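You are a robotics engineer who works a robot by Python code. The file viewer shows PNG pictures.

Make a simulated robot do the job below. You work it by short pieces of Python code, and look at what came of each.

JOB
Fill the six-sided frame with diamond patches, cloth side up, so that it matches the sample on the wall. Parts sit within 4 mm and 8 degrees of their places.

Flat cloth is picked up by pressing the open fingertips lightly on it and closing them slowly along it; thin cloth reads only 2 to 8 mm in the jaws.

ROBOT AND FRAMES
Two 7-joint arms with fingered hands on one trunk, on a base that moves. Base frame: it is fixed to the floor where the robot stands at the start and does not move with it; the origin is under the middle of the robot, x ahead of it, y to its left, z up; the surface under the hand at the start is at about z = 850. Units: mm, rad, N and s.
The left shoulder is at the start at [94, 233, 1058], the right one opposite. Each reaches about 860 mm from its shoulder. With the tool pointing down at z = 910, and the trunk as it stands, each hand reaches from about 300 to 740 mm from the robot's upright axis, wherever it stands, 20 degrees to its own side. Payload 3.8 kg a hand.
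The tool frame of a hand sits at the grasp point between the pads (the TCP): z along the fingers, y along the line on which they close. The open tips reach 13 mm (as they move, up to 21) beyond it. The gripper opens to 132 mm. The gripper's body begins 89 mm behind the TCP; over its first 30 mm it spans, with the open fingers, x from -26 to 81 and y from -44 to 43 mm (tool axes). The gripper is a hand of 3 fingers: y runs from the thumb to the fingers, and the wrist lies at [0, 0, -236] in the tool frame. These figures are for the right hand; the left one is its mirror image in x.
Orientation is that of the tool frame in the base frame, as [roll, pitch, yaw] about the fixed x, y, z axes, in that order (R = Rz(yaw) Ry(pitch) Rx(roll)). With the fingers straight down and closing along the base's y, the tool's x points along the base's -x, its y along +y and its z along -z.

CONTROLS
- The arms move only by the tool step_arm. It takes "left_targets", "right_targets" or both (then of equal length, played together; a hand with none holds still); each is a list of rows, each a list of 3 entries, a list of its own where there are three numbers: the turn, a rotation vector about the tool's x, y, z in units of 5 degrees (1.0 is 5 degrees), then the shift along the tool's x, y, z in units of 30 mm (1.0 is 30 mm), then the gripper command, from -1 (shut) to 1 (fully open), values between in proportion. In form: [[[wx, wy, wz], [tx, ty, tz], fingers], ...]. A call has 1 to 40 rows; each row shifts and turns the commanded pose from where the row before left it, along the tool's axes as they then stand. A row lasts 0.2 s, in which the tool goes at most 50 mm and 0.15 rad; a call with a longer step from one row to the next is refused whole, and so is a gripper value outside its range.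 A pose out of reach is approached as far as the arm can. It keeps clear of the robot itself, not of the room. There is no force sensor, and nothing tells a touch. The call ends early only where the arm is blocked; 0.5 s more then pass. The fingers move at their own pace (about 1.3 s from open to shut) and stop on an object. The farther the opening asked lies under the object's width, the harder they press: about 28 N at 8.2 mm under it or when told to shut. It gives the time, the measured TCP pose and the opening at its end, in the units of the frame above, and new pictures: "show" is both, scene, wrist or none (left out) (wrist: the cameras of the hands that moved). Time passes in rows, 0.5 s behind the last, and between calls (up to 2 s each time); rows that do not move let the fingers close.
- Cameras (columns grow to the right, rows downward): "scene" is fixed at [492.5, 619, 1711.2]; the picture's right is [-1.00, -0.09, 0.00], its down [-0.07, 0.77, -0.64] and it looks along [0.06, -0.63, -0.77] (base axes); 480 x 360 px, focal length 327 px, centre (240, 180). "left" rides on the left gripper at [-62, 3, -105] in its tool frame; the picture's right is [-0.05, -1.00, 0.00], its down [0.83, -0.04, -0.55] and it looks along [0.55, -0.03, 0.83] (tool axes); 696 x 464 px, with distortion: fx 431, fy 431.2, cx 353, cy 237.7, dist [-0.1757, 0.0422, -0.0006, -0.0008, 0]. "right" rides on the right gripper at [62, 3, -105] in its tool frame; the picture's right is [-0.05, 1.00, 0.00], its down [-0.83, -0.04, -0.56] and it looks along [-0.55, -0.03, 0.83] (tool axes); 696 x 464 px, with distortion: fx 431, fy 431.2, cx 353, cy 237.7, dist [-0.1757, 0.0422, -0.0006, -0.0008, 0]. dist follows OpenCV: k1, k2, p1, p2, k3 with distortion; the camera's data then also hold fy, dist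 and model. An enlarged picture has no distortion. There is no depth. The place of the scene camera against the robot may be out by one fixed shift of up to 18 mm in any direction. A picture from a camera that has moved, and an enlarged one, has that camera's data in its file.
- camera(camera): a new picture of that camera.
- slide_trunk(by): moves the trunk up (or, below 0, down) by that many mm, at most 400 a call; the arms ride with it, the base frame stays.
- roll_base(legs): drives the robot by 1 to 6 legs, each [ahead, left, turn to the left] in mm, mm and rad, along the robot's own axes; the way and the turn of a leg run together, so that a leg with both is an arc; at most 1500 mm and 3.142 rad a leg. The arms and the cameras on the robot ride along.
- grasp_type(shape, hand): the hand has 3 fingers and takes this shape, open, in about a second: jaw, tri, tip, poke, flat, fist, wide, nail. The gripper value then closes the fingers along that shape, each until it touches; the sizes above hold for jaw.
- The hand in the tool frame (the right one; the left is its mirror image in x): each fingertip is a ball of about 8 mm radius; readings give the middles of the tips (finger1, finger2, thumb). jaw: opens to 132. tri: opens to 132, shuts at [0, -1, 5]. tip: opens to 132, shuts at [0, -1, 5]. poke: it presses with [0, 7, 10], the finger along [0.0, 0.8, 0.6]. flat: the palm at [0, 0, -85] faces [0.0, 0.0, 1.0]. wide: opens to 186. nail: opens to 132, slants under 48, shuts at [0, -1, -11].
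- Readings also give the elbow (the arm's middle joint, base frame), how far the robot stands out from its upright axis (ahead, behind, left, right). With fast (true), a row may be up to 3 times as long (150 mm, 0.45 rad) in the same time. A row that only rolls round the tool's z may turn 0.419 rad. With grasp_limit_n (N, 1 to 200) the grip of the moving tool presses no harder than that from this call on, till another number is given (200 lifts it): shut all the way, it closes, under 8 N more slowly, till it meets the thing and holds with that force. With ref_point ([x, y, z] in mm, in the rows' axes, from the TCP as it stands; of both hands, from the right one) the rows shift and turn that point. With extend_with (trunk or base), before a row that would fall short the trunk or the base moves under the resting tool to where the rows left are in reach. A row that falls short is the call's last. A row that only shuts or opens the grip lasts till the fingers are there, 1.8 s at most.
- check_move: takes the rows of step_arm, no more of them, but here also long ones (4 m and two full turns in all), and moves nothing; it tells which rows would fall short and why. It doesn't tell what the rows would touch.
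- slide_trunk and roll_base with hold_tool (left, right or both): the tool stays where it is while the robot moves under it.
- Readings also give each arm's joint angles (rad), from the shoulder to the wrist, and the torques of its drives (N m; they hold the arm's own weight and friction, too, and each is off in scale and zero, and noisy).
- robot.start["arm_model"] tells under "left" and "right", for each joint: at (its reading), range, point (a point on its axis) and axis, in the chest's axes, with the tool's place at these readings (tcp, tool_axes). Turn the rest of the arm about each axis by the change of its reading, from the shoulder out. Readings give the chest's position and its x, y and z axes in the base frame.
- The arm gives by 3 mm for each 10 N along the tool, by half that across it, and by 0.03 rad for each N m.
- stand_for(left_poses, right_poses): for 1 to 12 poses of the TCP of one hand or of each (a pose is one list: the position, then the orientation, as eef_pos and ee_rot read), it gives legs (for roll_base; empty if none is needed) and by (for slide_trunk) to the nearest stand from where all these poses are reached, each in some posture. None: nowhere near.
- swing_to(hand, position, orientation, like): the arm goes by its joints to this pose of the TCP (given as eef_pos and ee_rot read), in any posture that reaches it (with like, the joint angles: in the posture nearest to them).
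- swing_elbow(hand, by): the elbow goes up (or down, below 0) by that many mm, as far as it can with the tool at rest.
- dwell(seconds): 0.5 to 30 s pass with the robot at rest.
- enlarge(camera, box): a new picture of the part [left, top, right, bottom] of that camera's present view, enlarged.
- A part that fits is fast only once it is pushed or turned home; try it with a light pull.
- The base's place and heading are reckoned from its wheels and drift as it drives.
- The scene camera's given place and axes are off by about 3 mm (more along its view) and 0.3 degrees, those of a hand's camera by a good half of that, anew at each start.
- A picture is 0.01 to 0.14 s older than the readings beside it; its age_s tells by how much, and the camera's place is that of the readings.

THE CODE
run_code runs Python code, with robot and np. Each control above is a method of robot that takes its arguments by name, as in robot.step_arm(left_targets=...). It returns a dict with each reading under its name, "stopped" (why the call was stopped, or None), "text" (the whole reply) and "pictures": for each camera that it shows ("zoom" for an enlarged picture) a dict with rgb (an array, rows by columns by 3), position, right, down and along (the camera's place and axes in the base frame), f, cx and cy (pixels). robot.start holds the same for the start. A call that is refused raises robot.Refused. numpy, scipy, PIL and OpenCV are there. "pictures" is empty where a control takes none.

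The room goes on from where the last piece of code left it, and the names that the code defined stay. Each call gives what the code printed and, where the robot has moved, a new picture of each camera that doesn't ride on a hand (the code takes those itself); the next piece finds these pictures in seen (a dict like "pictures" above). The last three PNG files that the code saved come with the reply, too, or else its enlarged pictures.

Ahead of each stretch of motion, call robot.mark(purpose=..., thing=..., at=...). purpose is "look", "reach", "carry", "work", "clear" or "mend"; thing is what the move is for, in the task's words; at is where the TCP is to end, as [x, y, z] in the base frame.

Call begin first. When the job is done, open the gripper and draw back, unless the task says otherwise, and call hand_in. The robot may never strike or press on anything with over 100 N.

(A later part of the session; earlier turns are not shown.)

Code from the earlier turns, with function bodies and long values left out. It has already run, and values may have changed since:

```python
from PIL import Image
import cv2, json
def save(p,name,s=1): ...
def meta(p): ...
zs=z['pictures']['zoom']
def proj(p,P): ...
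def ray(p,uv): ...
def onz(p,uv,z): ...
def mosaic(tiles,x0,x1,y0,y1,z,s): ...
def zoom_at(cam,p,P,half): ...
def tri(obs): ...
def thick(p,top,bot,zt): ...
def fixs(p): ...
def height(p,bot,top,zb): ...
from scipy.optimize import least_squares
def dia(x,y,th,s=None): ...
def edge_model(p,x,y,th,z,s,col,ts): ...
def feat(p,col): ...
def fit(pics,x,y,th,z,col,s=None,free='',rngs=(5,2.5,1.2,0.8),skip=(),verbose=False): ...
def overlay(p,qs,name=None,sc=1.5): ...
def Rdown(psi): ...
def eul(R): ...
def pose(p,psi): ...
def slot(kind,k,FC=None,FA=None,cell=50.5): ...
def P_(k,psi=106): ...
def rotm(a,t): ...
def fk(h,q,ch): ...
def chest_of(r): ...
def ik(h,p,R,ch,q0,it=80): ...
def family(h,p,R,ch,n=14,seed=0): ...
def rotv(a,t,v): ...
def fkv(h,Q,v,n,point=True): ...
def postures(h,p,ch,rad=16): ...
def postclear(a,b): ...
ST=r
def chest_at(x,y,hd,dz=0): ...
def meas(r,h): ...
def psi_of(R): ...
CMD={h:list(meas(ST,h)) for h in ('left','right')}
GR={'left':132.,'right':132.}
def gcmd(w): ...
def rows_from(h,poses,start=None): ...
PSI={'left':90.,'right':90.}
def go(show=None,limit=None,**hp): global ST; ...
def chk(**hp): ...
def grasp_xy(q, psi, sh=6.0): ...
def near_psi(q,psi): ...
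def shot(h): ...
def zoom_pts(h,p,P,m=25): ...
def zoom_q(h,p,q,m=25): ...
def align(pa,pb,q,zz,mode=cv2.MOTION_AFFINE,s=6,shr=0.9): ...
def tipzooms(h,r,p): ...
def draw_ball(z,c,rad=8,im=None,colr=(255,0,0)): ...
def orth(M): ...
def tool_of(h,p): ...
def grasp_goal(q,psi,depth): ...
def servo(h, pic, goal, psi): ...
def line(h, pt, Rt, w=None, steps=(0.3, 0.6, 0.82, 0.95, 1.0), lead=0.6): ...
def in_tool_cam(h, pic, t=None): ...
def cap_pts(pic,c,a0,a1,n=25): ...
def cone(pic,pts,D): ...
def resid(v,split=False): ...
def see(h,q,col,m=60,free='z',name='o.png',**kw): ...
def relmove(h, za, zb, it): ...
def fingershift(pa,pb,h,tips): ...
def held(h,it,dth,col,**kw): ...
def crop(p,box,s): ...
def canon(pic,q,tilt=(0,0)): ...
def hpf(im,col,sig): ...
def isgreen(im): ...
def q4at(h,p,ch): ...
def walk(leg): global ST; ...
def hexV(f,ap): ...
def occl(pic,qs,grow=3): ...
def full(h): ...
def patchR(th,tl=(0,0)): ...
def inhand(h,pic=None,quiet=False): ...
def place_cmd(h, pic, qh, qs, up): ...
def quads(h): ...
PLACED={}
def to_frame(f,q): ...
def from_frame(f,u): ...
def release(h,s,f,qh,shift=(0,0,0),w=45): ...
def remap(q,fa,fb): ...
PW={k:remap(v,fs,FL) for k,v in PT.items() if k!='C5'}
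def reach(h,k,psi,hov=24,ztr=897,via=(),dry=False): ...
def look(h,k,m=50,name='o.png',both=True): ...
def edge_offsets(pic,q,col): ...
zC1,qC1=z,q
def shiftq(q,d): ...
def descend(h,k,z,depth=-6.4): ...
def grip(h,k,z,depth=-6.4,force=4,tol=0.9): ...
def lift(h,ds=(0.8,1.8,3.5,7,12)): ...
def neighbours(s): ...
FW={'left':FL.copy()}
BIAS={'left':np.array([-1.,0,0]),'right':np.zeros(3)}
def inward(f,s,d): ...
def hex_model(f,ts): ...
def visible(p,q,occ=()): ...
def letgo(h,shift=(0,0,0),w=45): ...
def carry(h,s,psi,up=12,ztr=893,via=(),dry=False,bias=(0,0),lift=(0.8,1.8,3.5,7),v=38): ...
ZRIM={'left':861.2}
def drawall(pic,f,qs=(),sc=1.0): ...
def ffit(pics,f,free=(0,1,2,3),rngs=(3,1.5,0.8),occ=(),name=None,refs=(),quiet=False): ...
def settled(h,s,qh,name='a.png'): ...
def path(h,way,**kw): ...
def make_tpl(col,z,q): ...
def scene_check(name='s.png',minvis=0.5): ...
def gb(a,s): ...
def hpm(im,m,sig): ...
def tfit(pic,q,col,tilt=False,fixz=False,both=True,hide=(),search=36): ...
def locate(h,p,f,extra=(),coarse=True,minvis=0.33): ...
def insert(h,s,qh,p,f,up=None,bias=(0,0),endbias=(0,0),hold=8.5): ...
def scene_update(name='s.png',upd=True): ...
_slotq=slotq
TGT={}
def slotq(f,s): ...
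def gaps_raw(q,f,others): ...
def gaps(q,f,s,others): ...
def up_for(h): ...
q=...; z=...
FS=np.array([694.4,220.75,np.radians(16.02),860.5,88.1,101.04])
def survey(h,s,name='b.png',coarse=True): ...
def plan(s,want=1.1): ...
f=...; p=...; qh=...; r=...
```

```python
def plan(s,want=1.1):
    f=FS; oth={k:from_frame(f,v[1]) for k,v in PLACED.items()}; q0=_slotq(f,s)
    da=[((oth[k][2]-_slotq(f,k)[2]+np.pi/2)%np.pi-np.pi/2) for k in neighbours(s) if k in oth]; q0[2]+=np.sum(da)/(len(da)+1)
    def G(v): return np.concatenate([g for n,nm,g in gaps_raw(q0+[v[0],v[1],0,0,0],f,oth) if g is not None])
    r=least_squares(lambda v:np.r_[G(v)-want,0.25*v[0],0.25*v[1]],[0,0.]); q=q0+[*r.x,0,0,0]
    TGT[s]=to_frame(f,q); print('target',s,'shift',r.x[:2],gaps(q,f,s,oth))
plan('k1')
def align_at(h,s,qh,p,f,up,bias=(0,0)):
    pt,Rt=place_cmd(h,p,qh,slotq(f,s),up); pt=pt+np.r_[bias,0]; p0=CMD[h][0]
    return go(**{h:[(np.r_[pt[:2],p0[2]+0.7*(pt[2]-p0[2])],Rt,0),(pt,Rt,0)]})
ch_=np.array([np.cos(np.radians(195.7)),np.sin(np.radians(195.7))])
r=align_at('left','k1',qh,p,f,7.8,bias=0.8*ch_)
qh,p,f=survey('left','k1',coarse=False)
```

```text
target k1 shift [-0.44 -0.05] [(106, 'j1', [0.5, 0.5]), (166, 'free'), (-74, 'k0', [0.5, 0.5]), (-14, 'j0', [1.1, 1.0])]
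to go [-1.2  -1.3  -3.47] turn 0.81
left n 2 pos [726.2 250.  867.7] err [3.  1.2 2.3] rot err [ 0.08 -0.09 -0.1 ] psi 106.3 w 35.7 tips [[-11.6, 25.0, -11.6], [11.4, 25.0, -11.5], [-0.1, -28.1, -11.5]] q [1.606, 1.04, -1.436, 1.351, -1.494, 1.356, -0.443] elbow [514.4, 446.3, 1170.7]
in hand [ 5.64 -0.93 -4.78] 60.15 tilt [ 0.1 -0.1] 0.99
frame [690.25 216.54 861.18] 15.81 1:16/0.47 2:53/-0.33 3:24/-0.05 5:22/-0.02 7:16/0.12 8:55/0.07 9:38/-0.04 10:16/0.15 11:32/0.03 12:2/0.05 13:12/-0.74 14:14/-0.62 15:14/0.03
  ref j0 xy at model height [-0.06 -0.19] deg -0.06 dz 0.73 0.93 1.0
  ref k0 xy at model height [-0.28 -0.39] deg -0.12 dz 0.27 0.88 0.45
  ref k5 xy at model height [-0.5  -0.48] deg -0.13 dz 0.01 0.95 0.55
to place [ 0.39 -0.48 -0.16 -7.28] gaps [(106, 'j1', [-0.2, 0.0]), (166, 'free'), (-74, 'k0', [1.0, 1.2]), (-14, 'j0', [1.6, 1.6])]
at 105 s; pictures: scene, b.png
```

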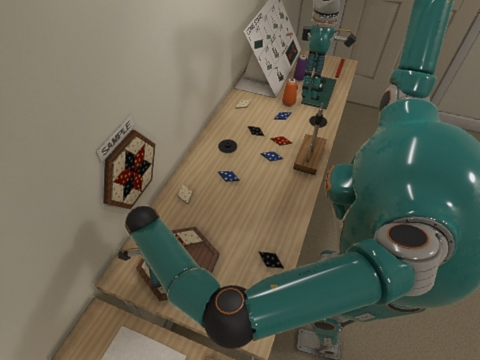

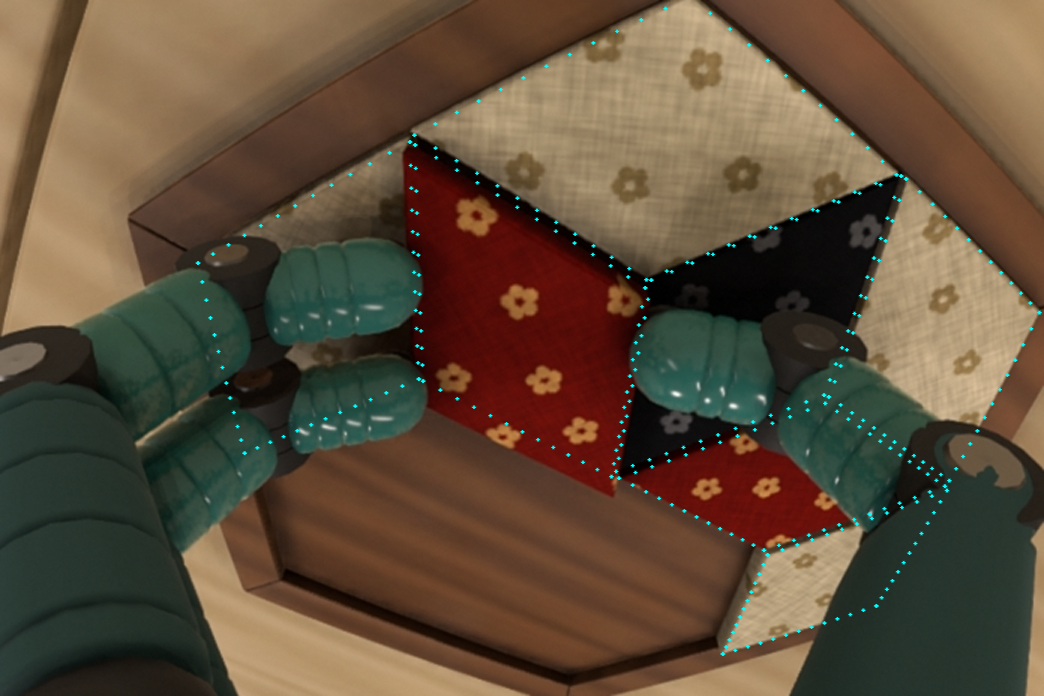

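```python
pt,Rt=place_cmd('left',p,qh,slotq(f,'k1'),up_for('left')); p0=CMD['left'][0]; pt[:2]=p0[:2]+0.8*(pt-p0)[:2]
r=go(left=[(np.r_[pt[:2],p0[2]-0.7],Rt,0),(np.r_[pt[:2],(p0[2]+pt[2])/2-0.5],Rt,0),(pt,Rt,0)])
qh,p,f=survey('left','k1',coarse=False)
```

```text
to go [ 0.39 -0.48 -3.8 ] turn -0.16
left n 3 pos [724.3 249.9 862.8] err [0.8 1.5 1.2] rot err [-0.02 -0.32  0.07] psi 106.1 w 35.5 tips [[-11.3, 26.4, -10.5], [11.8, 25.9, -11.6], [-0.5, -26.7, -12.1]] q [1.599, 1.04, -1.438, 1.353, -1.497, 1.349, -0.442] elbow [511.5, 441.3, 1165.4]
in hand [ 5.64 -0.75 -4.8 ] 60.15 tilt [-0.1 -0.5] 0.99
frame [691.02 216.29 861.08] 15.86 1:9/0.48 2:55/-0.34 3:24/0.02 5:22/-0.02 7:16/0.17 8:54/0.06 9:36/-0.03 10:12/0.07 11:30/0.04 13:13/-0.72 14:14/-0.53 15:14/0.08
  ref j0 xy at model height [-0.01 -0.12] deg -0.05 dz 0.76 0.95 1.0
  ref k0 xy at model height [-0.34 -0.3 ] deg -0.1 dz 0.31 0.84 0.48
  ref k5 xy at model height [-0.45 -0.43] deg -0.13 dz 0.03 0.94 0.54
to place [ 1.56 -0.5  -0.19 -3.66] gaps [(106, 'j1', [-0.5, -0.3]), (166, 'free'), (-74, 'k0', [1.3, 1.5]), (-14, 'j0', [2.7, 2.8])]
at 106 s; pictures: scene, b.png
```

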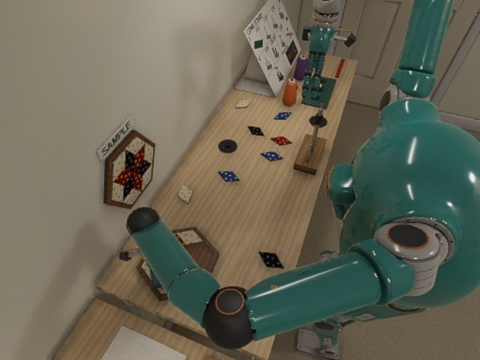

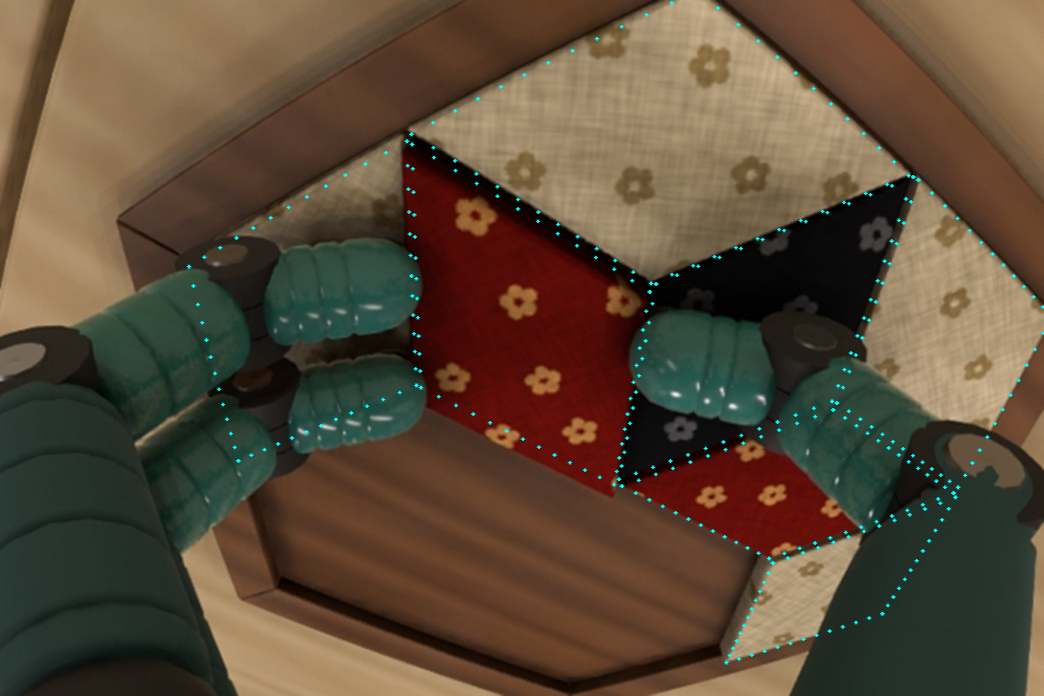

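```python
r=letgo('left',(1.7,-0.2,0.1)); f,q=settled('left','k1',qh+[1.6,-0.2,0,-3.6,0])
if abs(q[3]-(f[3]+3.3))<1.2:
    r=reach('left','K1',89)
    q,z,it=look('left','K1',name=None)
    r=descend('left','K1',z,depth=-6.5)
    q,z,it=look('left','K1',both=False)
    _=scene_update()
```

```text
left n 2 pos [725.  248.6 863.1] err [-0.2  0.4  1.4] rot err [ 0.19 -0.2   0.06] psi 106.1 w 44.0 tips [[-12.1, 29.9, -10.8], [12.1, 30.3, -10.9], [0.0, -32.0, -12.2]] q [1.6, 1.033, -1.438, 1.344, -1.497, 1.353, -0.443] elbow [511.5, 444.2, 1163.3]
frame [691.32 216.12 861.36] 15.8 1:18/0.49 2:54/-0.36 3:24/-0.02 5:22/-0.04 7:17/0.12 8:55/0.05 9:38/-0.01 10:12/0.13 11:31/0.00 12:2/-0.09 13:11/-0.79 14:14/-0.62 15:14/0.03
  ref j0 xy at model height [-0.03 -0.14] deg 0.13 dz 0.7 0.95 1.0
  ref k0 xy at model height [-0.17 -0.47] deg 0.12 dz 0.23 0.89 0.44
  ref k5 xy at model height [-0.45 -0.43] deg -0.15 dz 0.06 0.97 0.68
placed k1 off (x,y,deg,z) [-0.83  0.1  -0.91  0.12] tilt [-0.1 -0. ] 0.99 gaps [(105, 'j1', [0.8, 0.0]), (165, 'free'), (-75, 'k0', [1.4, 0.7]), (-15, 'j0', [2.1, 1.3])]
13 rows: every row is in reach
left fingertips at the last pose, as now bent (base frame): [[439.0, 219.0, 892.0], [415.0, 219.0, 892.0], [426.0, 157.0, 893.0]]
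left n 13 pos [426.3 189.7 879.1] err [ 0.1  1.1 -1.4] rot err [ 0.21  0.11 -0.03] psi 89.0 w 48.4 tips [[-12.0, 30.9, -11.4], [12.8, 32.2, -11.8], [-0.2, -32.4, -12.9]] q [1.604, 1.14, -1.457, 2.494, -1.73, 1.37, 0.326] elbow [496.7, 472.6, 1179.6]
K1 [432.55 189.84 855.57] -30.9 0.99 in tool [-6.61 -1.26 23.56] psi-th 119.9
left n 4 pos [426. 189. 851.] err [-0.7  0.8  0.6] rot err [-0.18  0.21 -0.12] psi 89.1 w 48.4 tips [[-12.0, 30.9, -11.4], [12.8, 32.2, -11.8], [-0.2, -32.4, -12.9]] q [1.559, 1.115, -1.517, 2.471, -1.833, 1.333, 0.335] elbow [500.1, 473.4, 1163.7]
K1 [433.1  189.24 856.11] -31.0 0.99 in tool [-6.35 -0.38 -6.23] psi-th 119.91
j1 0.96 off place [-0.03  0.31  0.15] change [-0.27  0.96] 
j0 0.95 off place [-0.41  0.89  0.3 ] change [-0.02 -0.04] 
j5 0.96 off place [0.52 1.44 0.11] change [-0. -0.] 
j4 0.95 off place [ 0.16 -0.06  0.42] change [0. 0.] 
k0 0.98 off place [1.06 1.   0.22] change [ 0.09 -0.15] 
k5 0.98 off place [ 0.42  0.22 -0.41] change [0.   0.01] 
k1 0.99 off place [-0.57  0.09 -0.8 ] change [ 0.25 -0.  ]
at 112 s; pictures: scene, a.png, o.png, s.png
```

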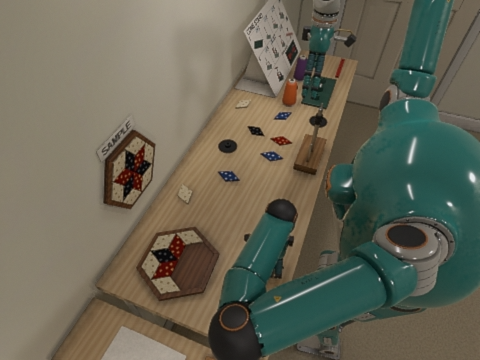

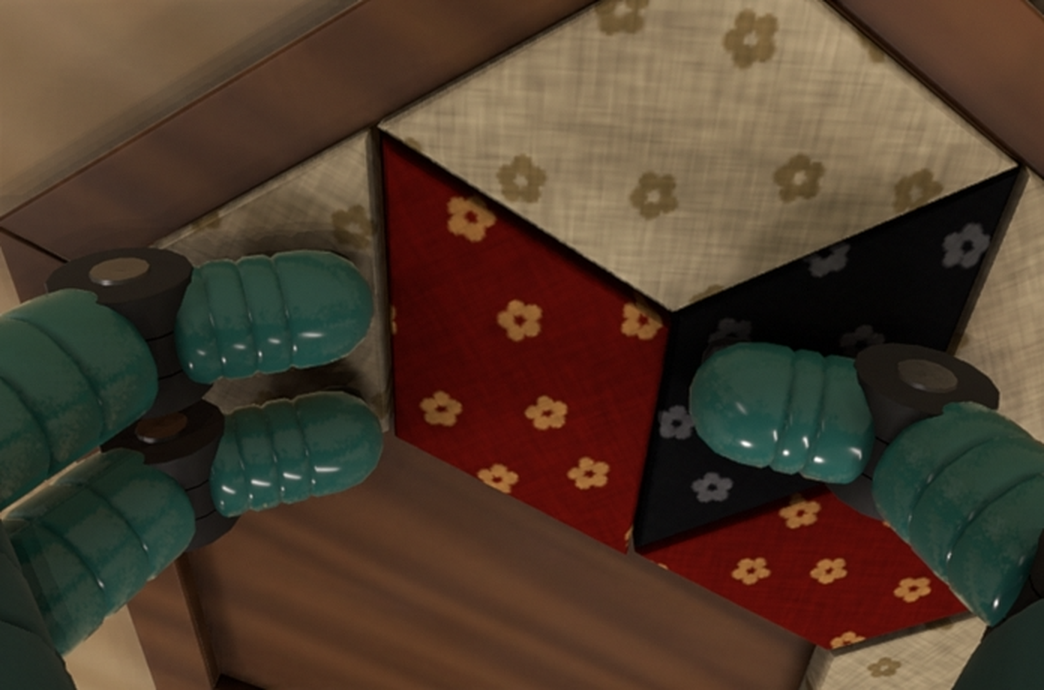

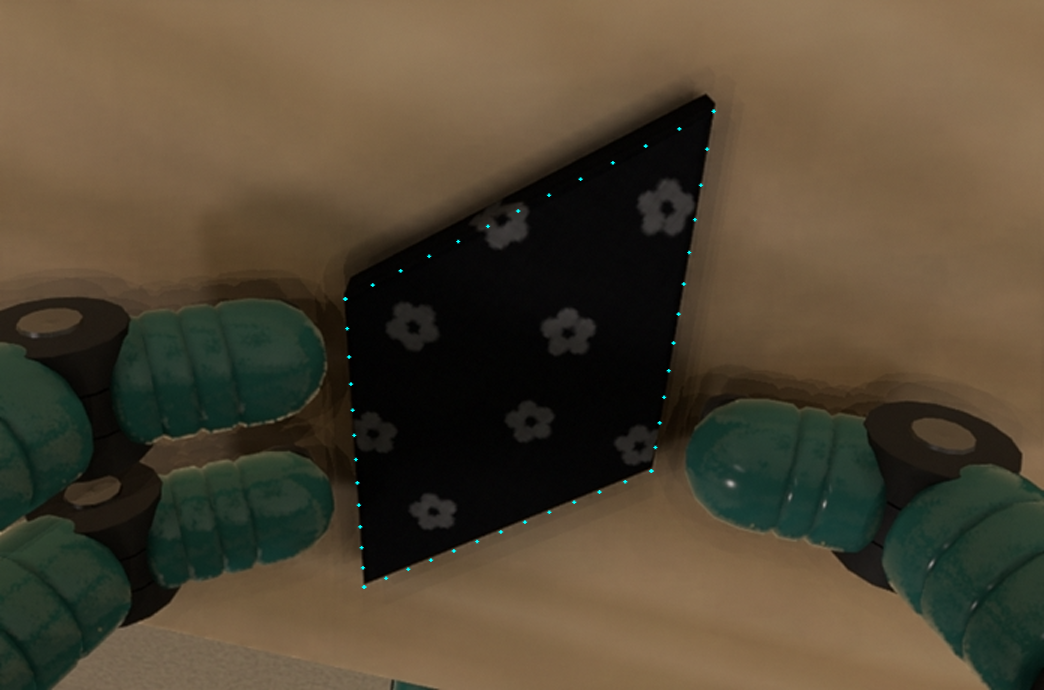

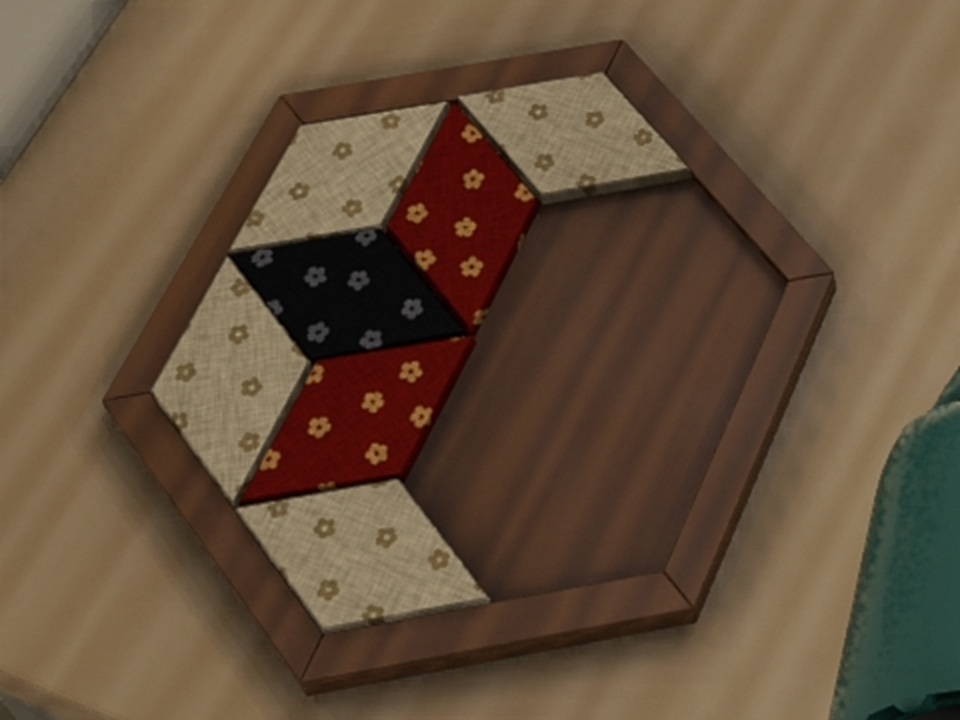

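```python
plan('k2',want=0.9)
FW['left']=np.array([691.0,216.5,np.radians(15.75),860.8,88.1,101.1]); ZRIM['left']=860.8; BIAS['left']=np.array([-1.2,-0.7,-1.0])
r=grip('left','K1',z,depth=-6.4,force=7.5)
LIFT=(0.7,1.4,2.3,4,7)
if r['left_grip_width']<36.9:
    aw=np.array([np.cos(np.radians(196)),np.sin(np.radians(196))])
    r=carry('left','k2',46,up=12,lift=LIFT,bias=1.5*aw)
    qh,p,f=survey('left','k2')
```

```text
target k2 shift [-0.41  1.07] [(166, 'free'), (-134, 'free'), (-14, 'k1', [0.6, 1.1]), (46, 'j1', [1.1, 0.8])]
left n 1 pos [426.  188.9 851.3] err [-0.7  0.7  0.9] rot err [-0.18  0.21 -0.12] psi 89.1 w 35.8 tips [[-11.8, 25.4, -11.1], [12.4, 25.1, -11.5], [0.6, -28.3, -12.2]] q [1.559, 1.115, -1.515, 2.473, -1.833, 1.333, 0.335] elbow [500.1, 473.4, 1163.7]
K1 [433.14 187.98 856.03] -31.2 0.99 in tool [-6.48 -1.54 -5.86] psi-th 120.18
17 rows: every row is in reach
left fingertips at the last pose, as now bent (base frame): [[699.0, 274.0, 881.0], [682.0, 291.0, 881.0], [653.0, 245.0, 882.0]]
left n 17 pos [672.5 265.7 869.2] err [ 0.1  1.3 -0.2] rot err [-0.06 -0.11 -0.22] psi 45.7 w 34.8 tips [[-11.8, 25.4, -11.1], [12.4, 25.1, -11.5], [0.6, -28.3, -12.2]] q [1.588, 1.201, -1.452, 1.651, -1.517, 1.306, -1.361] elbow [487.0, 487.1, 1180.8]
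in hand [-6.41 -1.2  -4.56] 119.98 tilt [ 0.7 -0.9] 0.99
frame [692.77 217.09 860.94] 15.71 1:23/0.31 2:37/-0.37 3:14/0.45 6:24/0.00 7:33/-0.04 8:33/-0.00 9:8/0.08 14:14/-0.15 15:24/0.09
  ref k1 xy at model height [-0.01  0.16] deg -0.1 dz -0.03 1.0 0.75
to place [ 2.37 -0.37  0.09 -9.92] gaps [(-15, 'k1', [3.1, 3.5]), (45, 'j1', [2.5, 2.1]), (165, 'free'), (-135, 'free')]
at 117 s; pictures: scene, b.png
```

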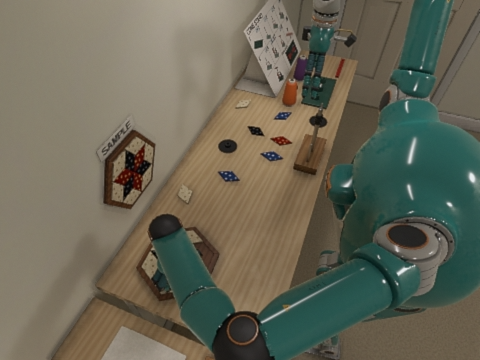

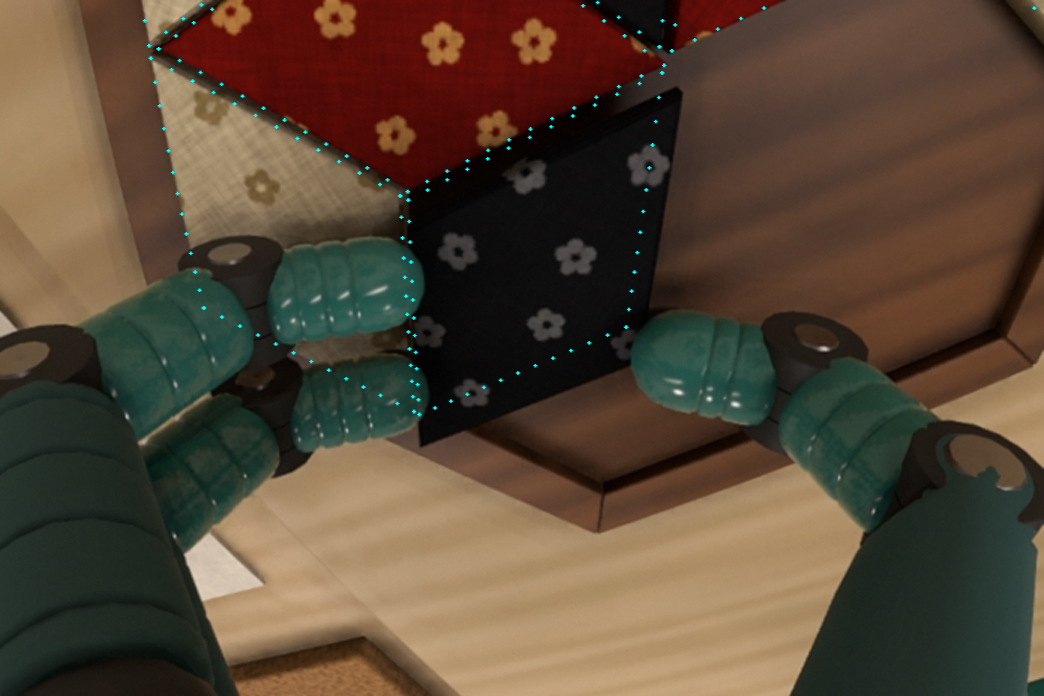

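```python
qt=from_frame(FS,TGT['k2']); qt[:2]+=inward(FS,'k2',0.8); TGT['k2']=to_frame(FS,qt)
r=insert('left','k2',qh,p,f,bias=1.5*aw,hold=8.9)
qh,p,f=survey('left','k2',coarse=False)
```

```text
to go [ 2.59 -1.14 -6.66] turn 0.09
left n 5 pos [676.  263.4 862.9] err [0.9 0.  0.1] rot err [0.21 0.06 0.09] psi 45.8 w 34.5 tips [[-11.8, 25.4, -11.1], [12.4, 25.1, -11.5], [0.6, -28.3, -12.2]] q [1.588, 1.18, -1.461, 1.637, -1.538, 1.309, -1.342] elbow [490.8, 484.9, 1179.4]
in hand [-6.4  -1.2  -4.58] 119.98 tilt [-0.2 -0.3] 0.99
frame [692.08 215.99 860.94] 15.78 1:27/0.32 2:31/-0.41 3:12/0.42 6:24/-0.05 7:37/-0.02 8:31/0.08 9:2/0.07 14:14/-0.13 15:14/0.09
  ref k1 xy at model height [0.38 0.19] deg 0.45 dz -0.13 1.0 0.87
to place [-0.    0.03 -0.42 -3.82] gaps [(-14, 'k1', [-0.1, 0.8]), (46, 'j1', [1.4, 1.5]), (166, 'free'), (-134, 'free')]
at 118 s; pictures: scene, b.png
```

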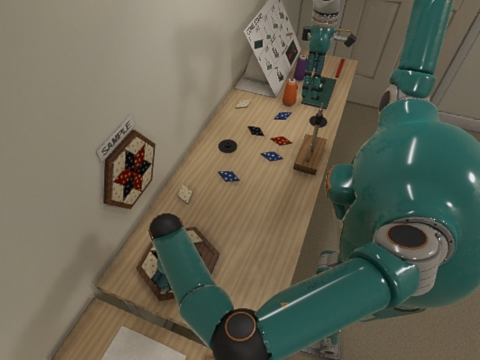

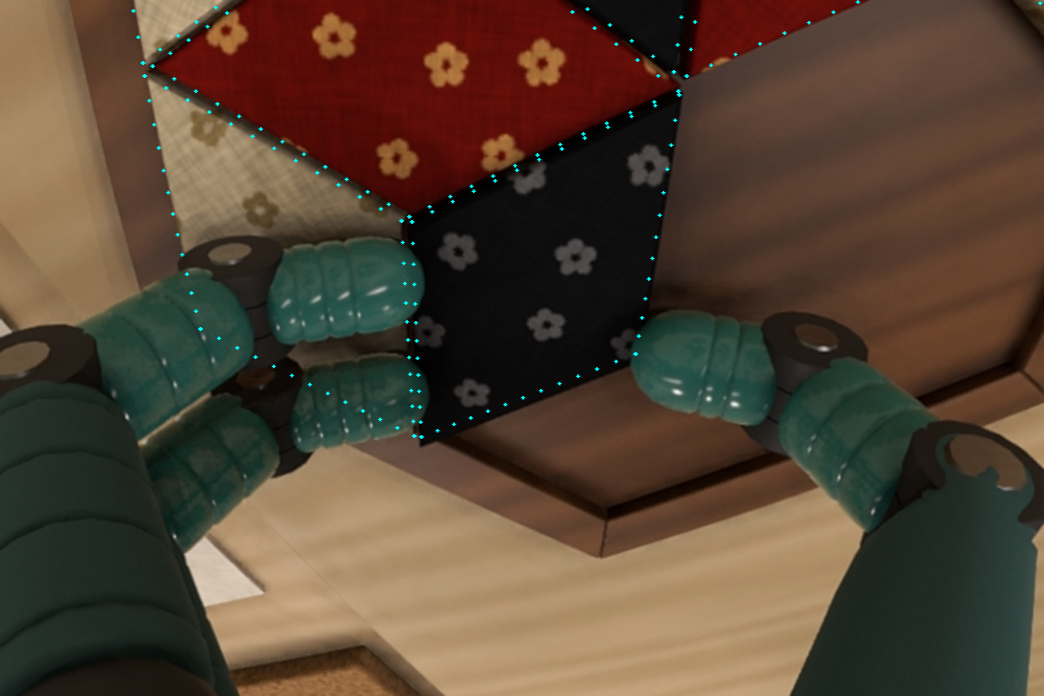

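```python
r=letgo('left',(0,0,-0.6)); f,q=settled('left','k2',qh+[0,0,0,-3.8,0])
if abs(q[3]-(f[3]+3.3))<1.2:
    p0=CMD['left'][0]; pk=np.array([480,372,1000.])
    pp=path('left',[[p0[0],p0[1],925],pk],psi=70,w=132,rnd=30,v0=10,wat=0.15,turn=(0.15,0.95)); rr=chk(left=pp)
    if 'every row is in reach' in rr['text']:
        robot.mark(purpose='clear',thing='black diamond patch',at=pk.tolist()); r=go(left=pp); _=scene_update(); print(r['robot x, y, heading'],r['chest position'],r['trunk travel left (down, up)'])
```

```text
left n 2 pos [675.9 263.3 862.5] err [ 0.8 -0.1  0.3] rot err [0.21 0.06 0.09] psi 45.8 w 47.3 tips [[-11.8, 30.3, -10.9], [11.6, 29.6, -11.4], [-0.4, -31.1, -11.8]] q [1.588, 1.18, -1.461, 1.637, -1.539, 1.307, -1.34] elbow [490.8, 484.9, 1179.4]
frame [691.55 216.31 861.11] 15.82 1:29/0.30 2:32/-0.39 3:12/0.45 6:22/-0.05 7:40/-0.00 8:34/0.06 9:1/0.06 14:14/-0.16 15:14/0.12
  ref k1 xy at model height [0.71 0.13] deg 0.85 dz -0.06 1.0 0.87
placed k2 off (x,y,deg,z) [ 0.69 -0.06  0.2   0.03] tilt [ 0. -0.] 0.99 gaps [(-14, 'k1', [-0.6, 0.1]), (46, 'j1', [1.0, 0.9]), (166, 'free'), (-134, 'free')]
12 rows: every row is in reach
left fingertips at the last pose, as now bent (base frame): [[502.0, 397.0, 1012.0], [479.0, 405.0, 1012.0], [469.0, 342.0, 1013.0]]
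left n 12 pos [ 481.8  372.7 1000.7] err [1.8 0.7 0.7] rot err [ 0.01 -0.25 -0.09] psi 70.0 w 131.8 tips [[-13.0, 74.4, 5.8], [12.5, 73.6, 4.9], [0.6, -74.9, 3.9]] q [1.689, 1.944, -1.311, 2.4, -1.274, 1.435, -0.892] elbow [304.8, 613.5, 1262.8]
j1 0.96 off place [-0.04  0.31  0.14] change [-0.01  0.01] 
j0 0.95 off place [-0.41  0.9   0.3 ] change [0.   0.01] 
j5 0.96 off place [0.52 1.43 0.12] change [ 0. -0.] 
j4 0.95 off place [ 0.16 -0.06  0.43] change [0. 0.] 
k0 0.98 off place [1.06 1.   0.23] change [-0.  0.] 
k5 0.98 off place [ 0.43  0.21 -0.4 ] change [ 0. -0.] 
k1 0.99 off place [0.13 0.14 0.15] change [0.7  0.05] 
k2 0.99 off place [ 0.87 -0.24  0.29] change [ 0.17 -0.19] 
[120.8, 98.2, -0.191] [123.4, 94.8, 1156.5] [-451.0, 30.0]
at 122 s; pictures: scene, a.png, s.png
```

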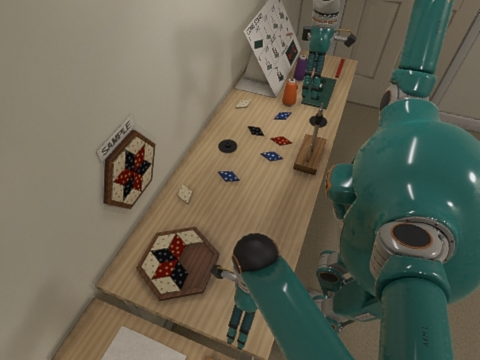

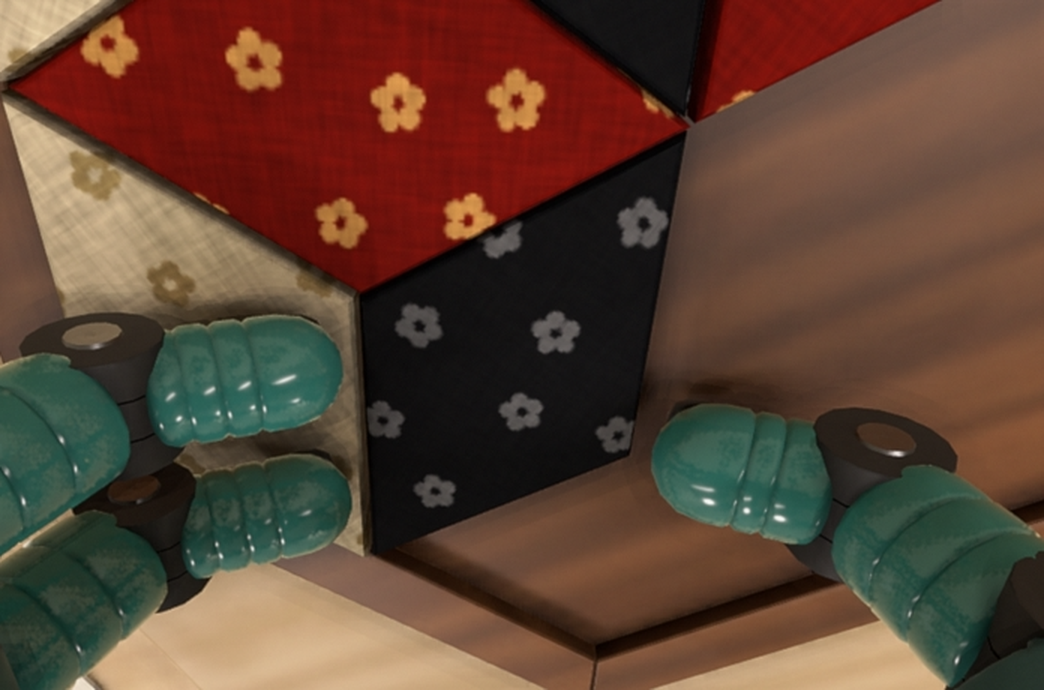

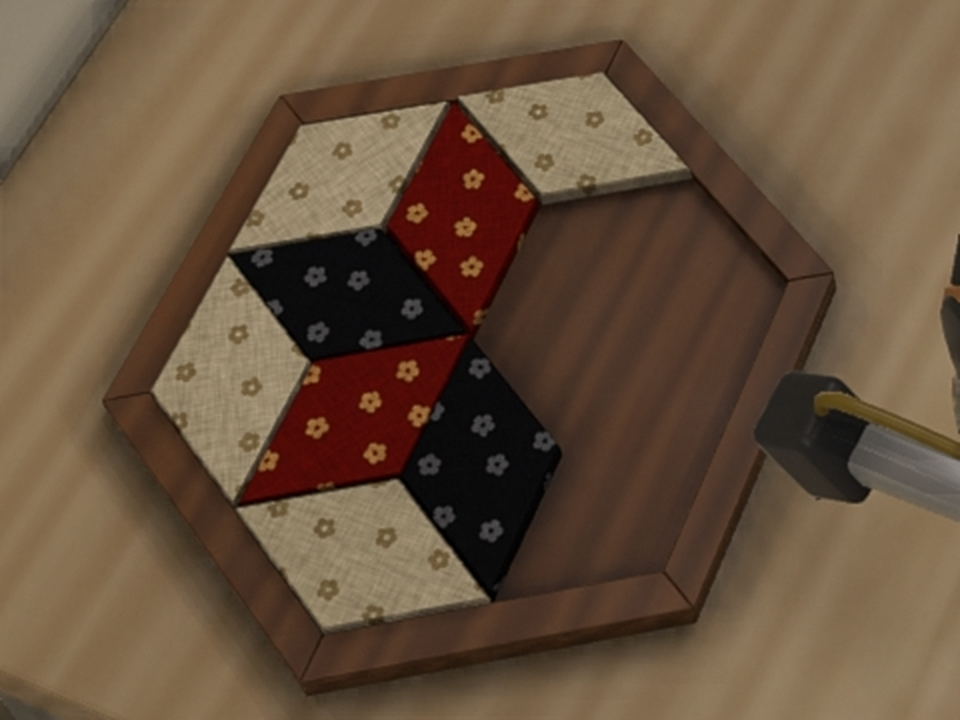

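```python
robot.mark(purpose='reach',thing='black diamond patch',at=[505,-349,850])
r=walk([55,84,0.136])
for h in CMD:
    P,R=meas(ST,h); a=psi_of(R); CMD[h]=[P,Rdown(a)]; PSI[h]=a
pr=shot('right'); save(pr,'r.png',1.5)
for k in ('K3','R3','C6','C3'):
    print(k,visible(pr,PW[k]),PW[k])
```

```text
left err [3.51 5.87 0.2 ] [ 0.02 -0.06  0.37]
right err [7.91 4.25 0.6 ] [-0.08  0.12  0.63]
time_s: 124.1
left_eef_pos: [504.5, 495.1, 1000.2]
left_ee_rot: [3.141, 0.001, 2.928]
left_grip_width: 131.8
left_shape: nail
left_fingertips: [[-13.0, 74.4, 5.8], [12.5, 73.6, 4.9], [0.6, -74.9, 3.9]]
left_joint angles: [1.689, 1.941, -1.311, 2.398, -1.274, 1.438, -0.892]
left_joint torques: [6.13, 4.01, 5.07, -1.36, 0.17, -0.04, 0.04]
left_elbow: [296.8, 703.4, 1265.0]
right_eef_pos: [454.5, -82.1, 1195.8]
right_ee_rot: [-3.14, -0.002, 3.083]
right_grip_width: 132.0
right_shape: jaw
right_fingertips: [[12.2, 74.0, 5.1], [-11.8, 73.5, 5.3], [-0.5, -75.7, 3.4]]
right_joint angles: [0.403, 2.566, 0.386, 2.03, -0.478, 1.497, 2.243]
right_joint torques: [4.9, 4.26, 2.83, -4.85, 0.03, 0.05, -0.07]
right_elbow: [199.2, -246.9, 1426.8]
trunk travel left (down, up): [-452.0, 30.0]
robot x, y, heading: [180.0, 171.5, -0.062]
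stands out: [392.0, 280.0, 620.0, 486.0]
chest position: [188.6, 170.3, 1157.1]
chest axes: [[0.9655, -0.058, -0.2537], [0.0598, 0.9982, -0.0005], [0.2533, -0.0147, 0.9673]]
K3 1.0 [ 504.4  -349.25   -0.63  856.5    48.9 ]
R3 0.865979381443299 [ 405.5  -302.42   -0.21  856.5    48.9 ]
C6 0.9896907216494846 [ 566.33 -512.98    0.77  856.5    48.9 ]
C3 1.0 [719.84 -22.89  -1.16 856.5   48.9 ]
at 124 s; pictures: scene, r.png
```

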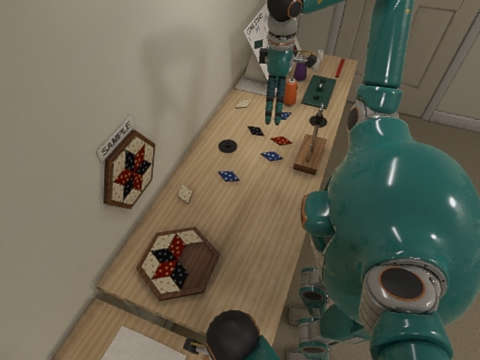

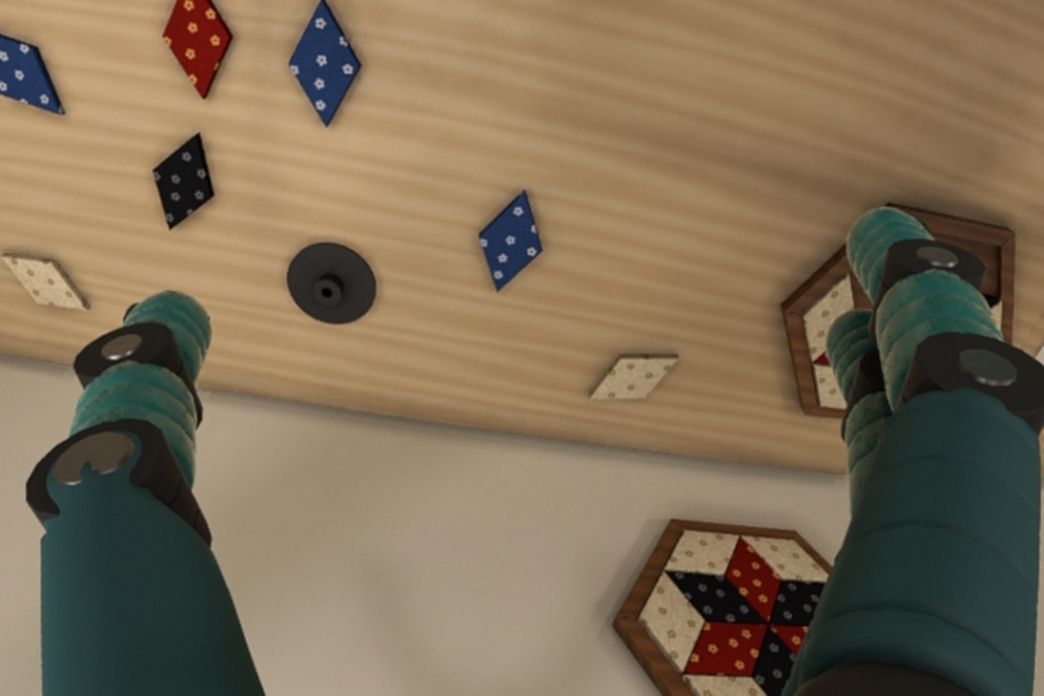

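```python
for k in ('K3','R3','C6','C3'):
    q,cc,_=tfit(zoom_q('right',pr,PW[k],25),np.r_[PW[k][:3],856],k[0].lower(),fixz=True,search=60); print(k,q,np.degrees(q[2]).round(1),cc,q[:2]-PW[k][:2]); 
    if cc>0.6: PW[k]=q
fr_=ffit(quads('right'),FW['left'],free=(0,1,2),rngs=(8,5,3,2),occ=[from_frame(FW['left'],v[1]) for v in PLACED.values()])
# sample: outer front corners in this picture and in the first scene enlargement
zsf=fixs(zs)
for a,b in (((671,520),(156,321)),((795,530),(244,340)),((614,622),(165,177))):
    pass
print('wall foot',onz(pr,np.array([(215,391),(500,429),(830,471)])/1.5,850))
for nm,a,b in (('bottom right',(671,520),(318,244)),('bottom left',(795,530),(245,339)),('right',(614,622),(326,118))):
    print(nm,tri([(pr,np.array(a)/1.5),(zsf,b)]))
def T(h,*pts):
    return [(np.array(p,float),Rdown(ps),48) for p,ps in pts]
for nm,seq in dict(K3=[((505,-349,1000),84),((500,-349,850),84)],
                   K3_frame=[((505,-349,1000),84),((500,-349,850),84),((500,-349,900),84),((600,-50,900),130),((661,185,900),166),((661,185,860),166)],
                   C3=[((700,-20,1000),54),((718,-22,850),54)],
                   frame=[((650,100,1000),130),((661,185,860),166)]).items():
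    print(nm,end=': '); chk(right=T('right',*seq))
```

```text
K3 [ 506.67 -347.51   -0.63  856.     48.9 ] -36.0 0.98 [2.27 1.75]
R3 [ 408.41 -300.82   -0.21  856.     48.9 ] -11.9 0.99 [2.91 1.61]
C6 [ 568.1  -510.02    3.92  856.     48.9 ] 224.4 0.96 [1.77 2.96]
C3 [721.06 -22.46   1.99 856.    48.9 ] 113.8 0.96 [1.23 0.44]
frame [693.64 212.79 861.11] 15.57 1:22/-0.06 2:32/-0.01 4:60/-0.47 5:1/0.78 6:4/0.66 7:52/-0.31 11:2/-1.92 16:11/-0.02
wall foot [[ 697.03 -396.04  850.  ]
 [ 767.   -143.47  850.  ]
 [ 861.97  175.54  850.  ]]
bottom right (array([812.66,  -0.65, 931.38]), [array([ 0.7, -1.9]), array([-1.9, -2.3])])
bottom left (array([844.15, 109.63, 933.24]), [array([ 0.1, -0.2]), array([-0.3, -0.2])])
right (array([ 798.92,  -58.49, 1034.3 ]), [array([ 1. , -2.2]), array([-1.5, -2.6])])
K3: 2 rows: every row is in reach
right fingertips at the last pose, as now bent (base frame): [[495.0, -275.0, 845.0], [519.0, -277.0, 845.0], [492.0, -424.0, 846.0]]
K3_frame: 6 rows: every row is in reach
right fingertips at the last pose, as now bent (base frame): [[586.0, 190.0, 854.0], [592.0, 214.0, 854.0], [733.0, 166.0, 855.0]]
C3: 2 rows: right hand would fall short: row 1, 2 (row 1: joint 2 at its end (1 is at the shoulder); short by 129.0 mm and 0.227 rad; another posture of the arm reaches the last pose; with extend_with the robot looks for a place from which the rows are in reach)
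right fingertips at the last pose, as now bent (base frame): [[751.0, 44.0, 844.0], [771.0, 30.0, 844.0], [673.0, -83.0, 846.0]]
frame: 2 rows: right hand would fall short: row 1, 2 (row 1: joint 2 at its end (1 is at the shoulder); short by 186.0 mm and 0.436 rad; another posture of the arm reaches the last pose; with extend_with the robot looks for a place from which the rows are in reach)
right fingertips at the last pose, as now bent (base frame): [[586.0, 190.0, 854.0], [592.0, 214.0, 854.0], [733.0, 166.0, 855.0]]
at 124 s; pictures: scene, 578_zoom.png, 579_zoom.png, 580_zoom.png
```

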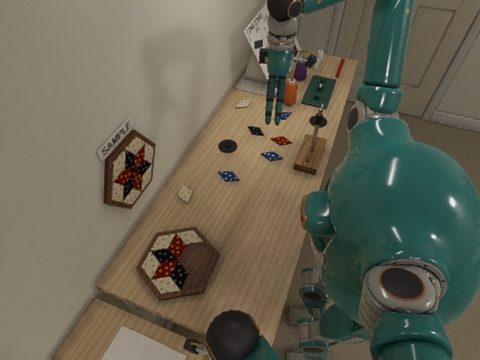

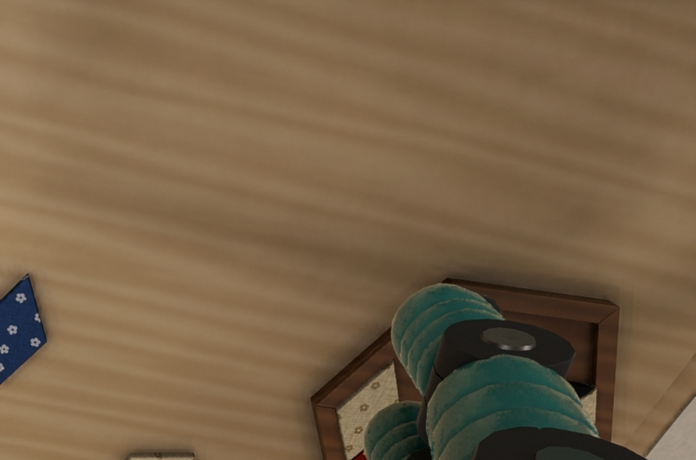

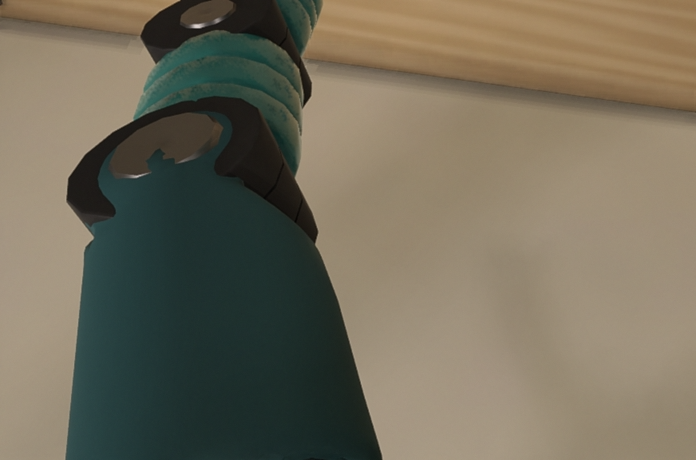

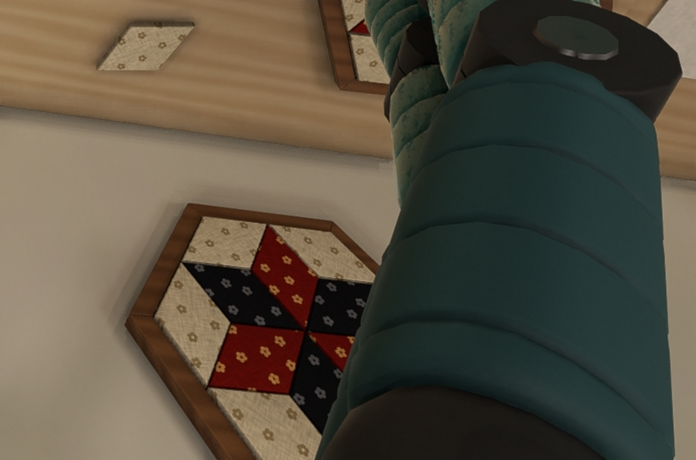

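```python
robot.mark(purpose='reach',thing='black diamond patch',at=[501,-347,850])
r=robot.grasp_type(shape='nail',hand='right'); GR['right']=132
goal,ps=grasp_goal(PW['K3'],84,26); print(goal,ps)
pp=path('right',[[goal[0],goal[1],965],goal],psi=ps,w=48,rnd=40); rr=chk(right=pp)
if 'every row is in reach' in rr['text']:
    r=go(right=pp)
    q,z,it=look('right','K3',both=False)
    pR48=shot('right'); tR48=r['right_fingertips']
```

```text
[ 500.78 -346.09  882.  ] 84.0450272069318
15 rows: every row is in reach
right fingertips at the last pose, as now bent (base frame): [[496.0, -272.0, 877.0], [520.0, -274.0, 877.0], [493.0, -421.0, 878.0]]
right n 15 pos [ 500.1 -347.4  883.4] err [-0.7 -1.3  1.4] rot err [-0.19  0.14 -0.21] psi 84.0 w 48.3 tips [[11.6, 31.2, -10.7], [-11.8, 32.4, -11.0], [0.2, -33.9, -11.9]] q [0.501, 1.918, -0.627, 1.916, -1.361, 1.107, 1.915] elbow [231.7, -380.8, 1249.3]
K3 [ 508.95 -347.35  854.11] -36.1 0.99 in tool [-7.92  0.52 28.23] psi-th 120.09
at 128 s; pictures: scene, o.png
```

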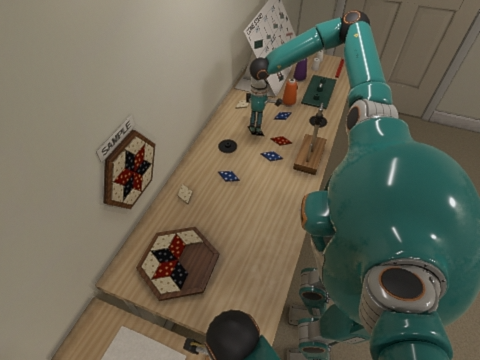

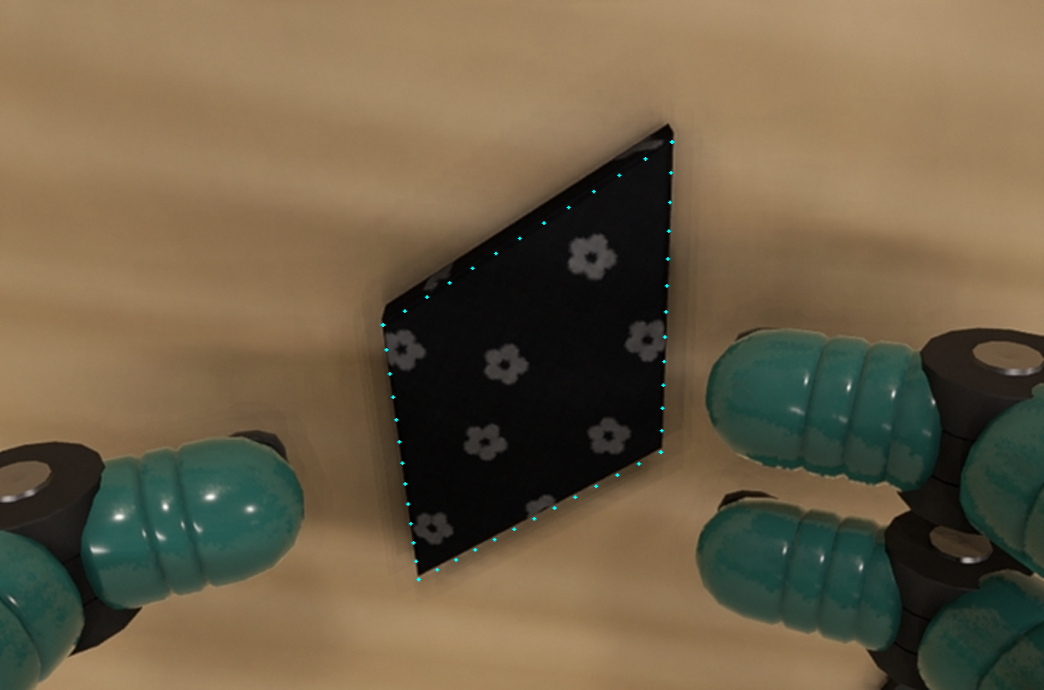

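```python
def capfit(h,items,rad):
    D=[]
    for pic,t,a0,a1 in items:
        c=in_tool_cam(h,pic); pts=cap_pts(c,np.array(t,float),a0,a1)
        if len(pts)>5: D.append((c,np.array(t,float),pts))
    def rs(v,split=False):
        out=[]
        for c,t,pts in D:
            d=ray(c,pts); d/=np.linalg.norm(d,axis=1)[:,None]; out.append(np.linalg.norm(np.cross(d,t-(c['position']+v)),axis=1)-rad)
        return out if split else np.concatenate(out)
    s=least_squares(rs,[0,0,0],loss='soft_l1',f_scale=0.3); print(h,rad,s.x,[(len(o),round(o.mean(),2)) for o in rs(s.x,True)]); return s.x
tn=np.array([[12,31.8,-10.7],[-12,31.8,-10.7],[0,-33,-11.9]]); tl=tn*[-1,1,1]
Lit=[(pic,tl[i],a0,a1) for pic in (zC1,) for i,(a0,a1) in enumerate(((-35,75),(-35,75),(105,215)))]
Rit=[(z,tn[i],a0,a1) for i,(a0,a1) in enumerate(((105,215),(105,215),(-35,75)))]
for rad in (8,8.5):
    a=capfit('left',Lit,rad); b=capfit('right',Rit,rad); print('  right minus mirrored left',b-a*[-1,1,1])
# the same from the open hands at the start: flow between the mirrored pictures
def und(p,flip):
    K=np.array([[431,0,353],[0,431.2,237.7],[0,0,1.]]); im=cv2.undistort(p['rgb'],K,np.array(p['dist']),None,np.array([[380,0,400],[0,380,260],[0,0,1.]]))
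    im=cv2.remap(p['rgb'],*cv2.initUndistortRectifyMap(K,np.array(p['dist']),None,np.array([[380,0,400],[0,380,260],[0,0,1.]]),(801,520),cv2.CV_32FC1),cv2.INTER_CUBIC)
    return im[:,::-1].copy() if flip else im
A_=und(shot('left'),0); B_=und(pr,1); Image.fromarray(np.vstack([A_,B_])[:, :]).resize((1201,1560)).save('a.png')
```

```text
left 8 [ 0.06 -1.3  -1.07] [(23, np.float64(0.37)), (25, np.float64(-0.65)), (25, np.float64(0.08))]
right 8 [ 3.15  2.   -3.5 ] [(25, np.float64(0.1)), (25, np.float64(-0.13)), (25, np.float64(-0.03))]
  right minus mirrored left [ 3.21  3.29 -2.43]
left 8.5 [ 1.63 -1.34  0.99] [(23, np.float64(0.42)), (25, np.float64(-0.74)), (25, np.float64(-0.01))]
right 8.5 [ 1.46  1.86 -1.39] [(25, np.float64(0.04)), (25, np.float64(-0.3)), (25, np.float64(-0.07))]
  right minus mirrored left [ 3.1   3.19 -2.38]
at 128 s; pictures: a.png
```

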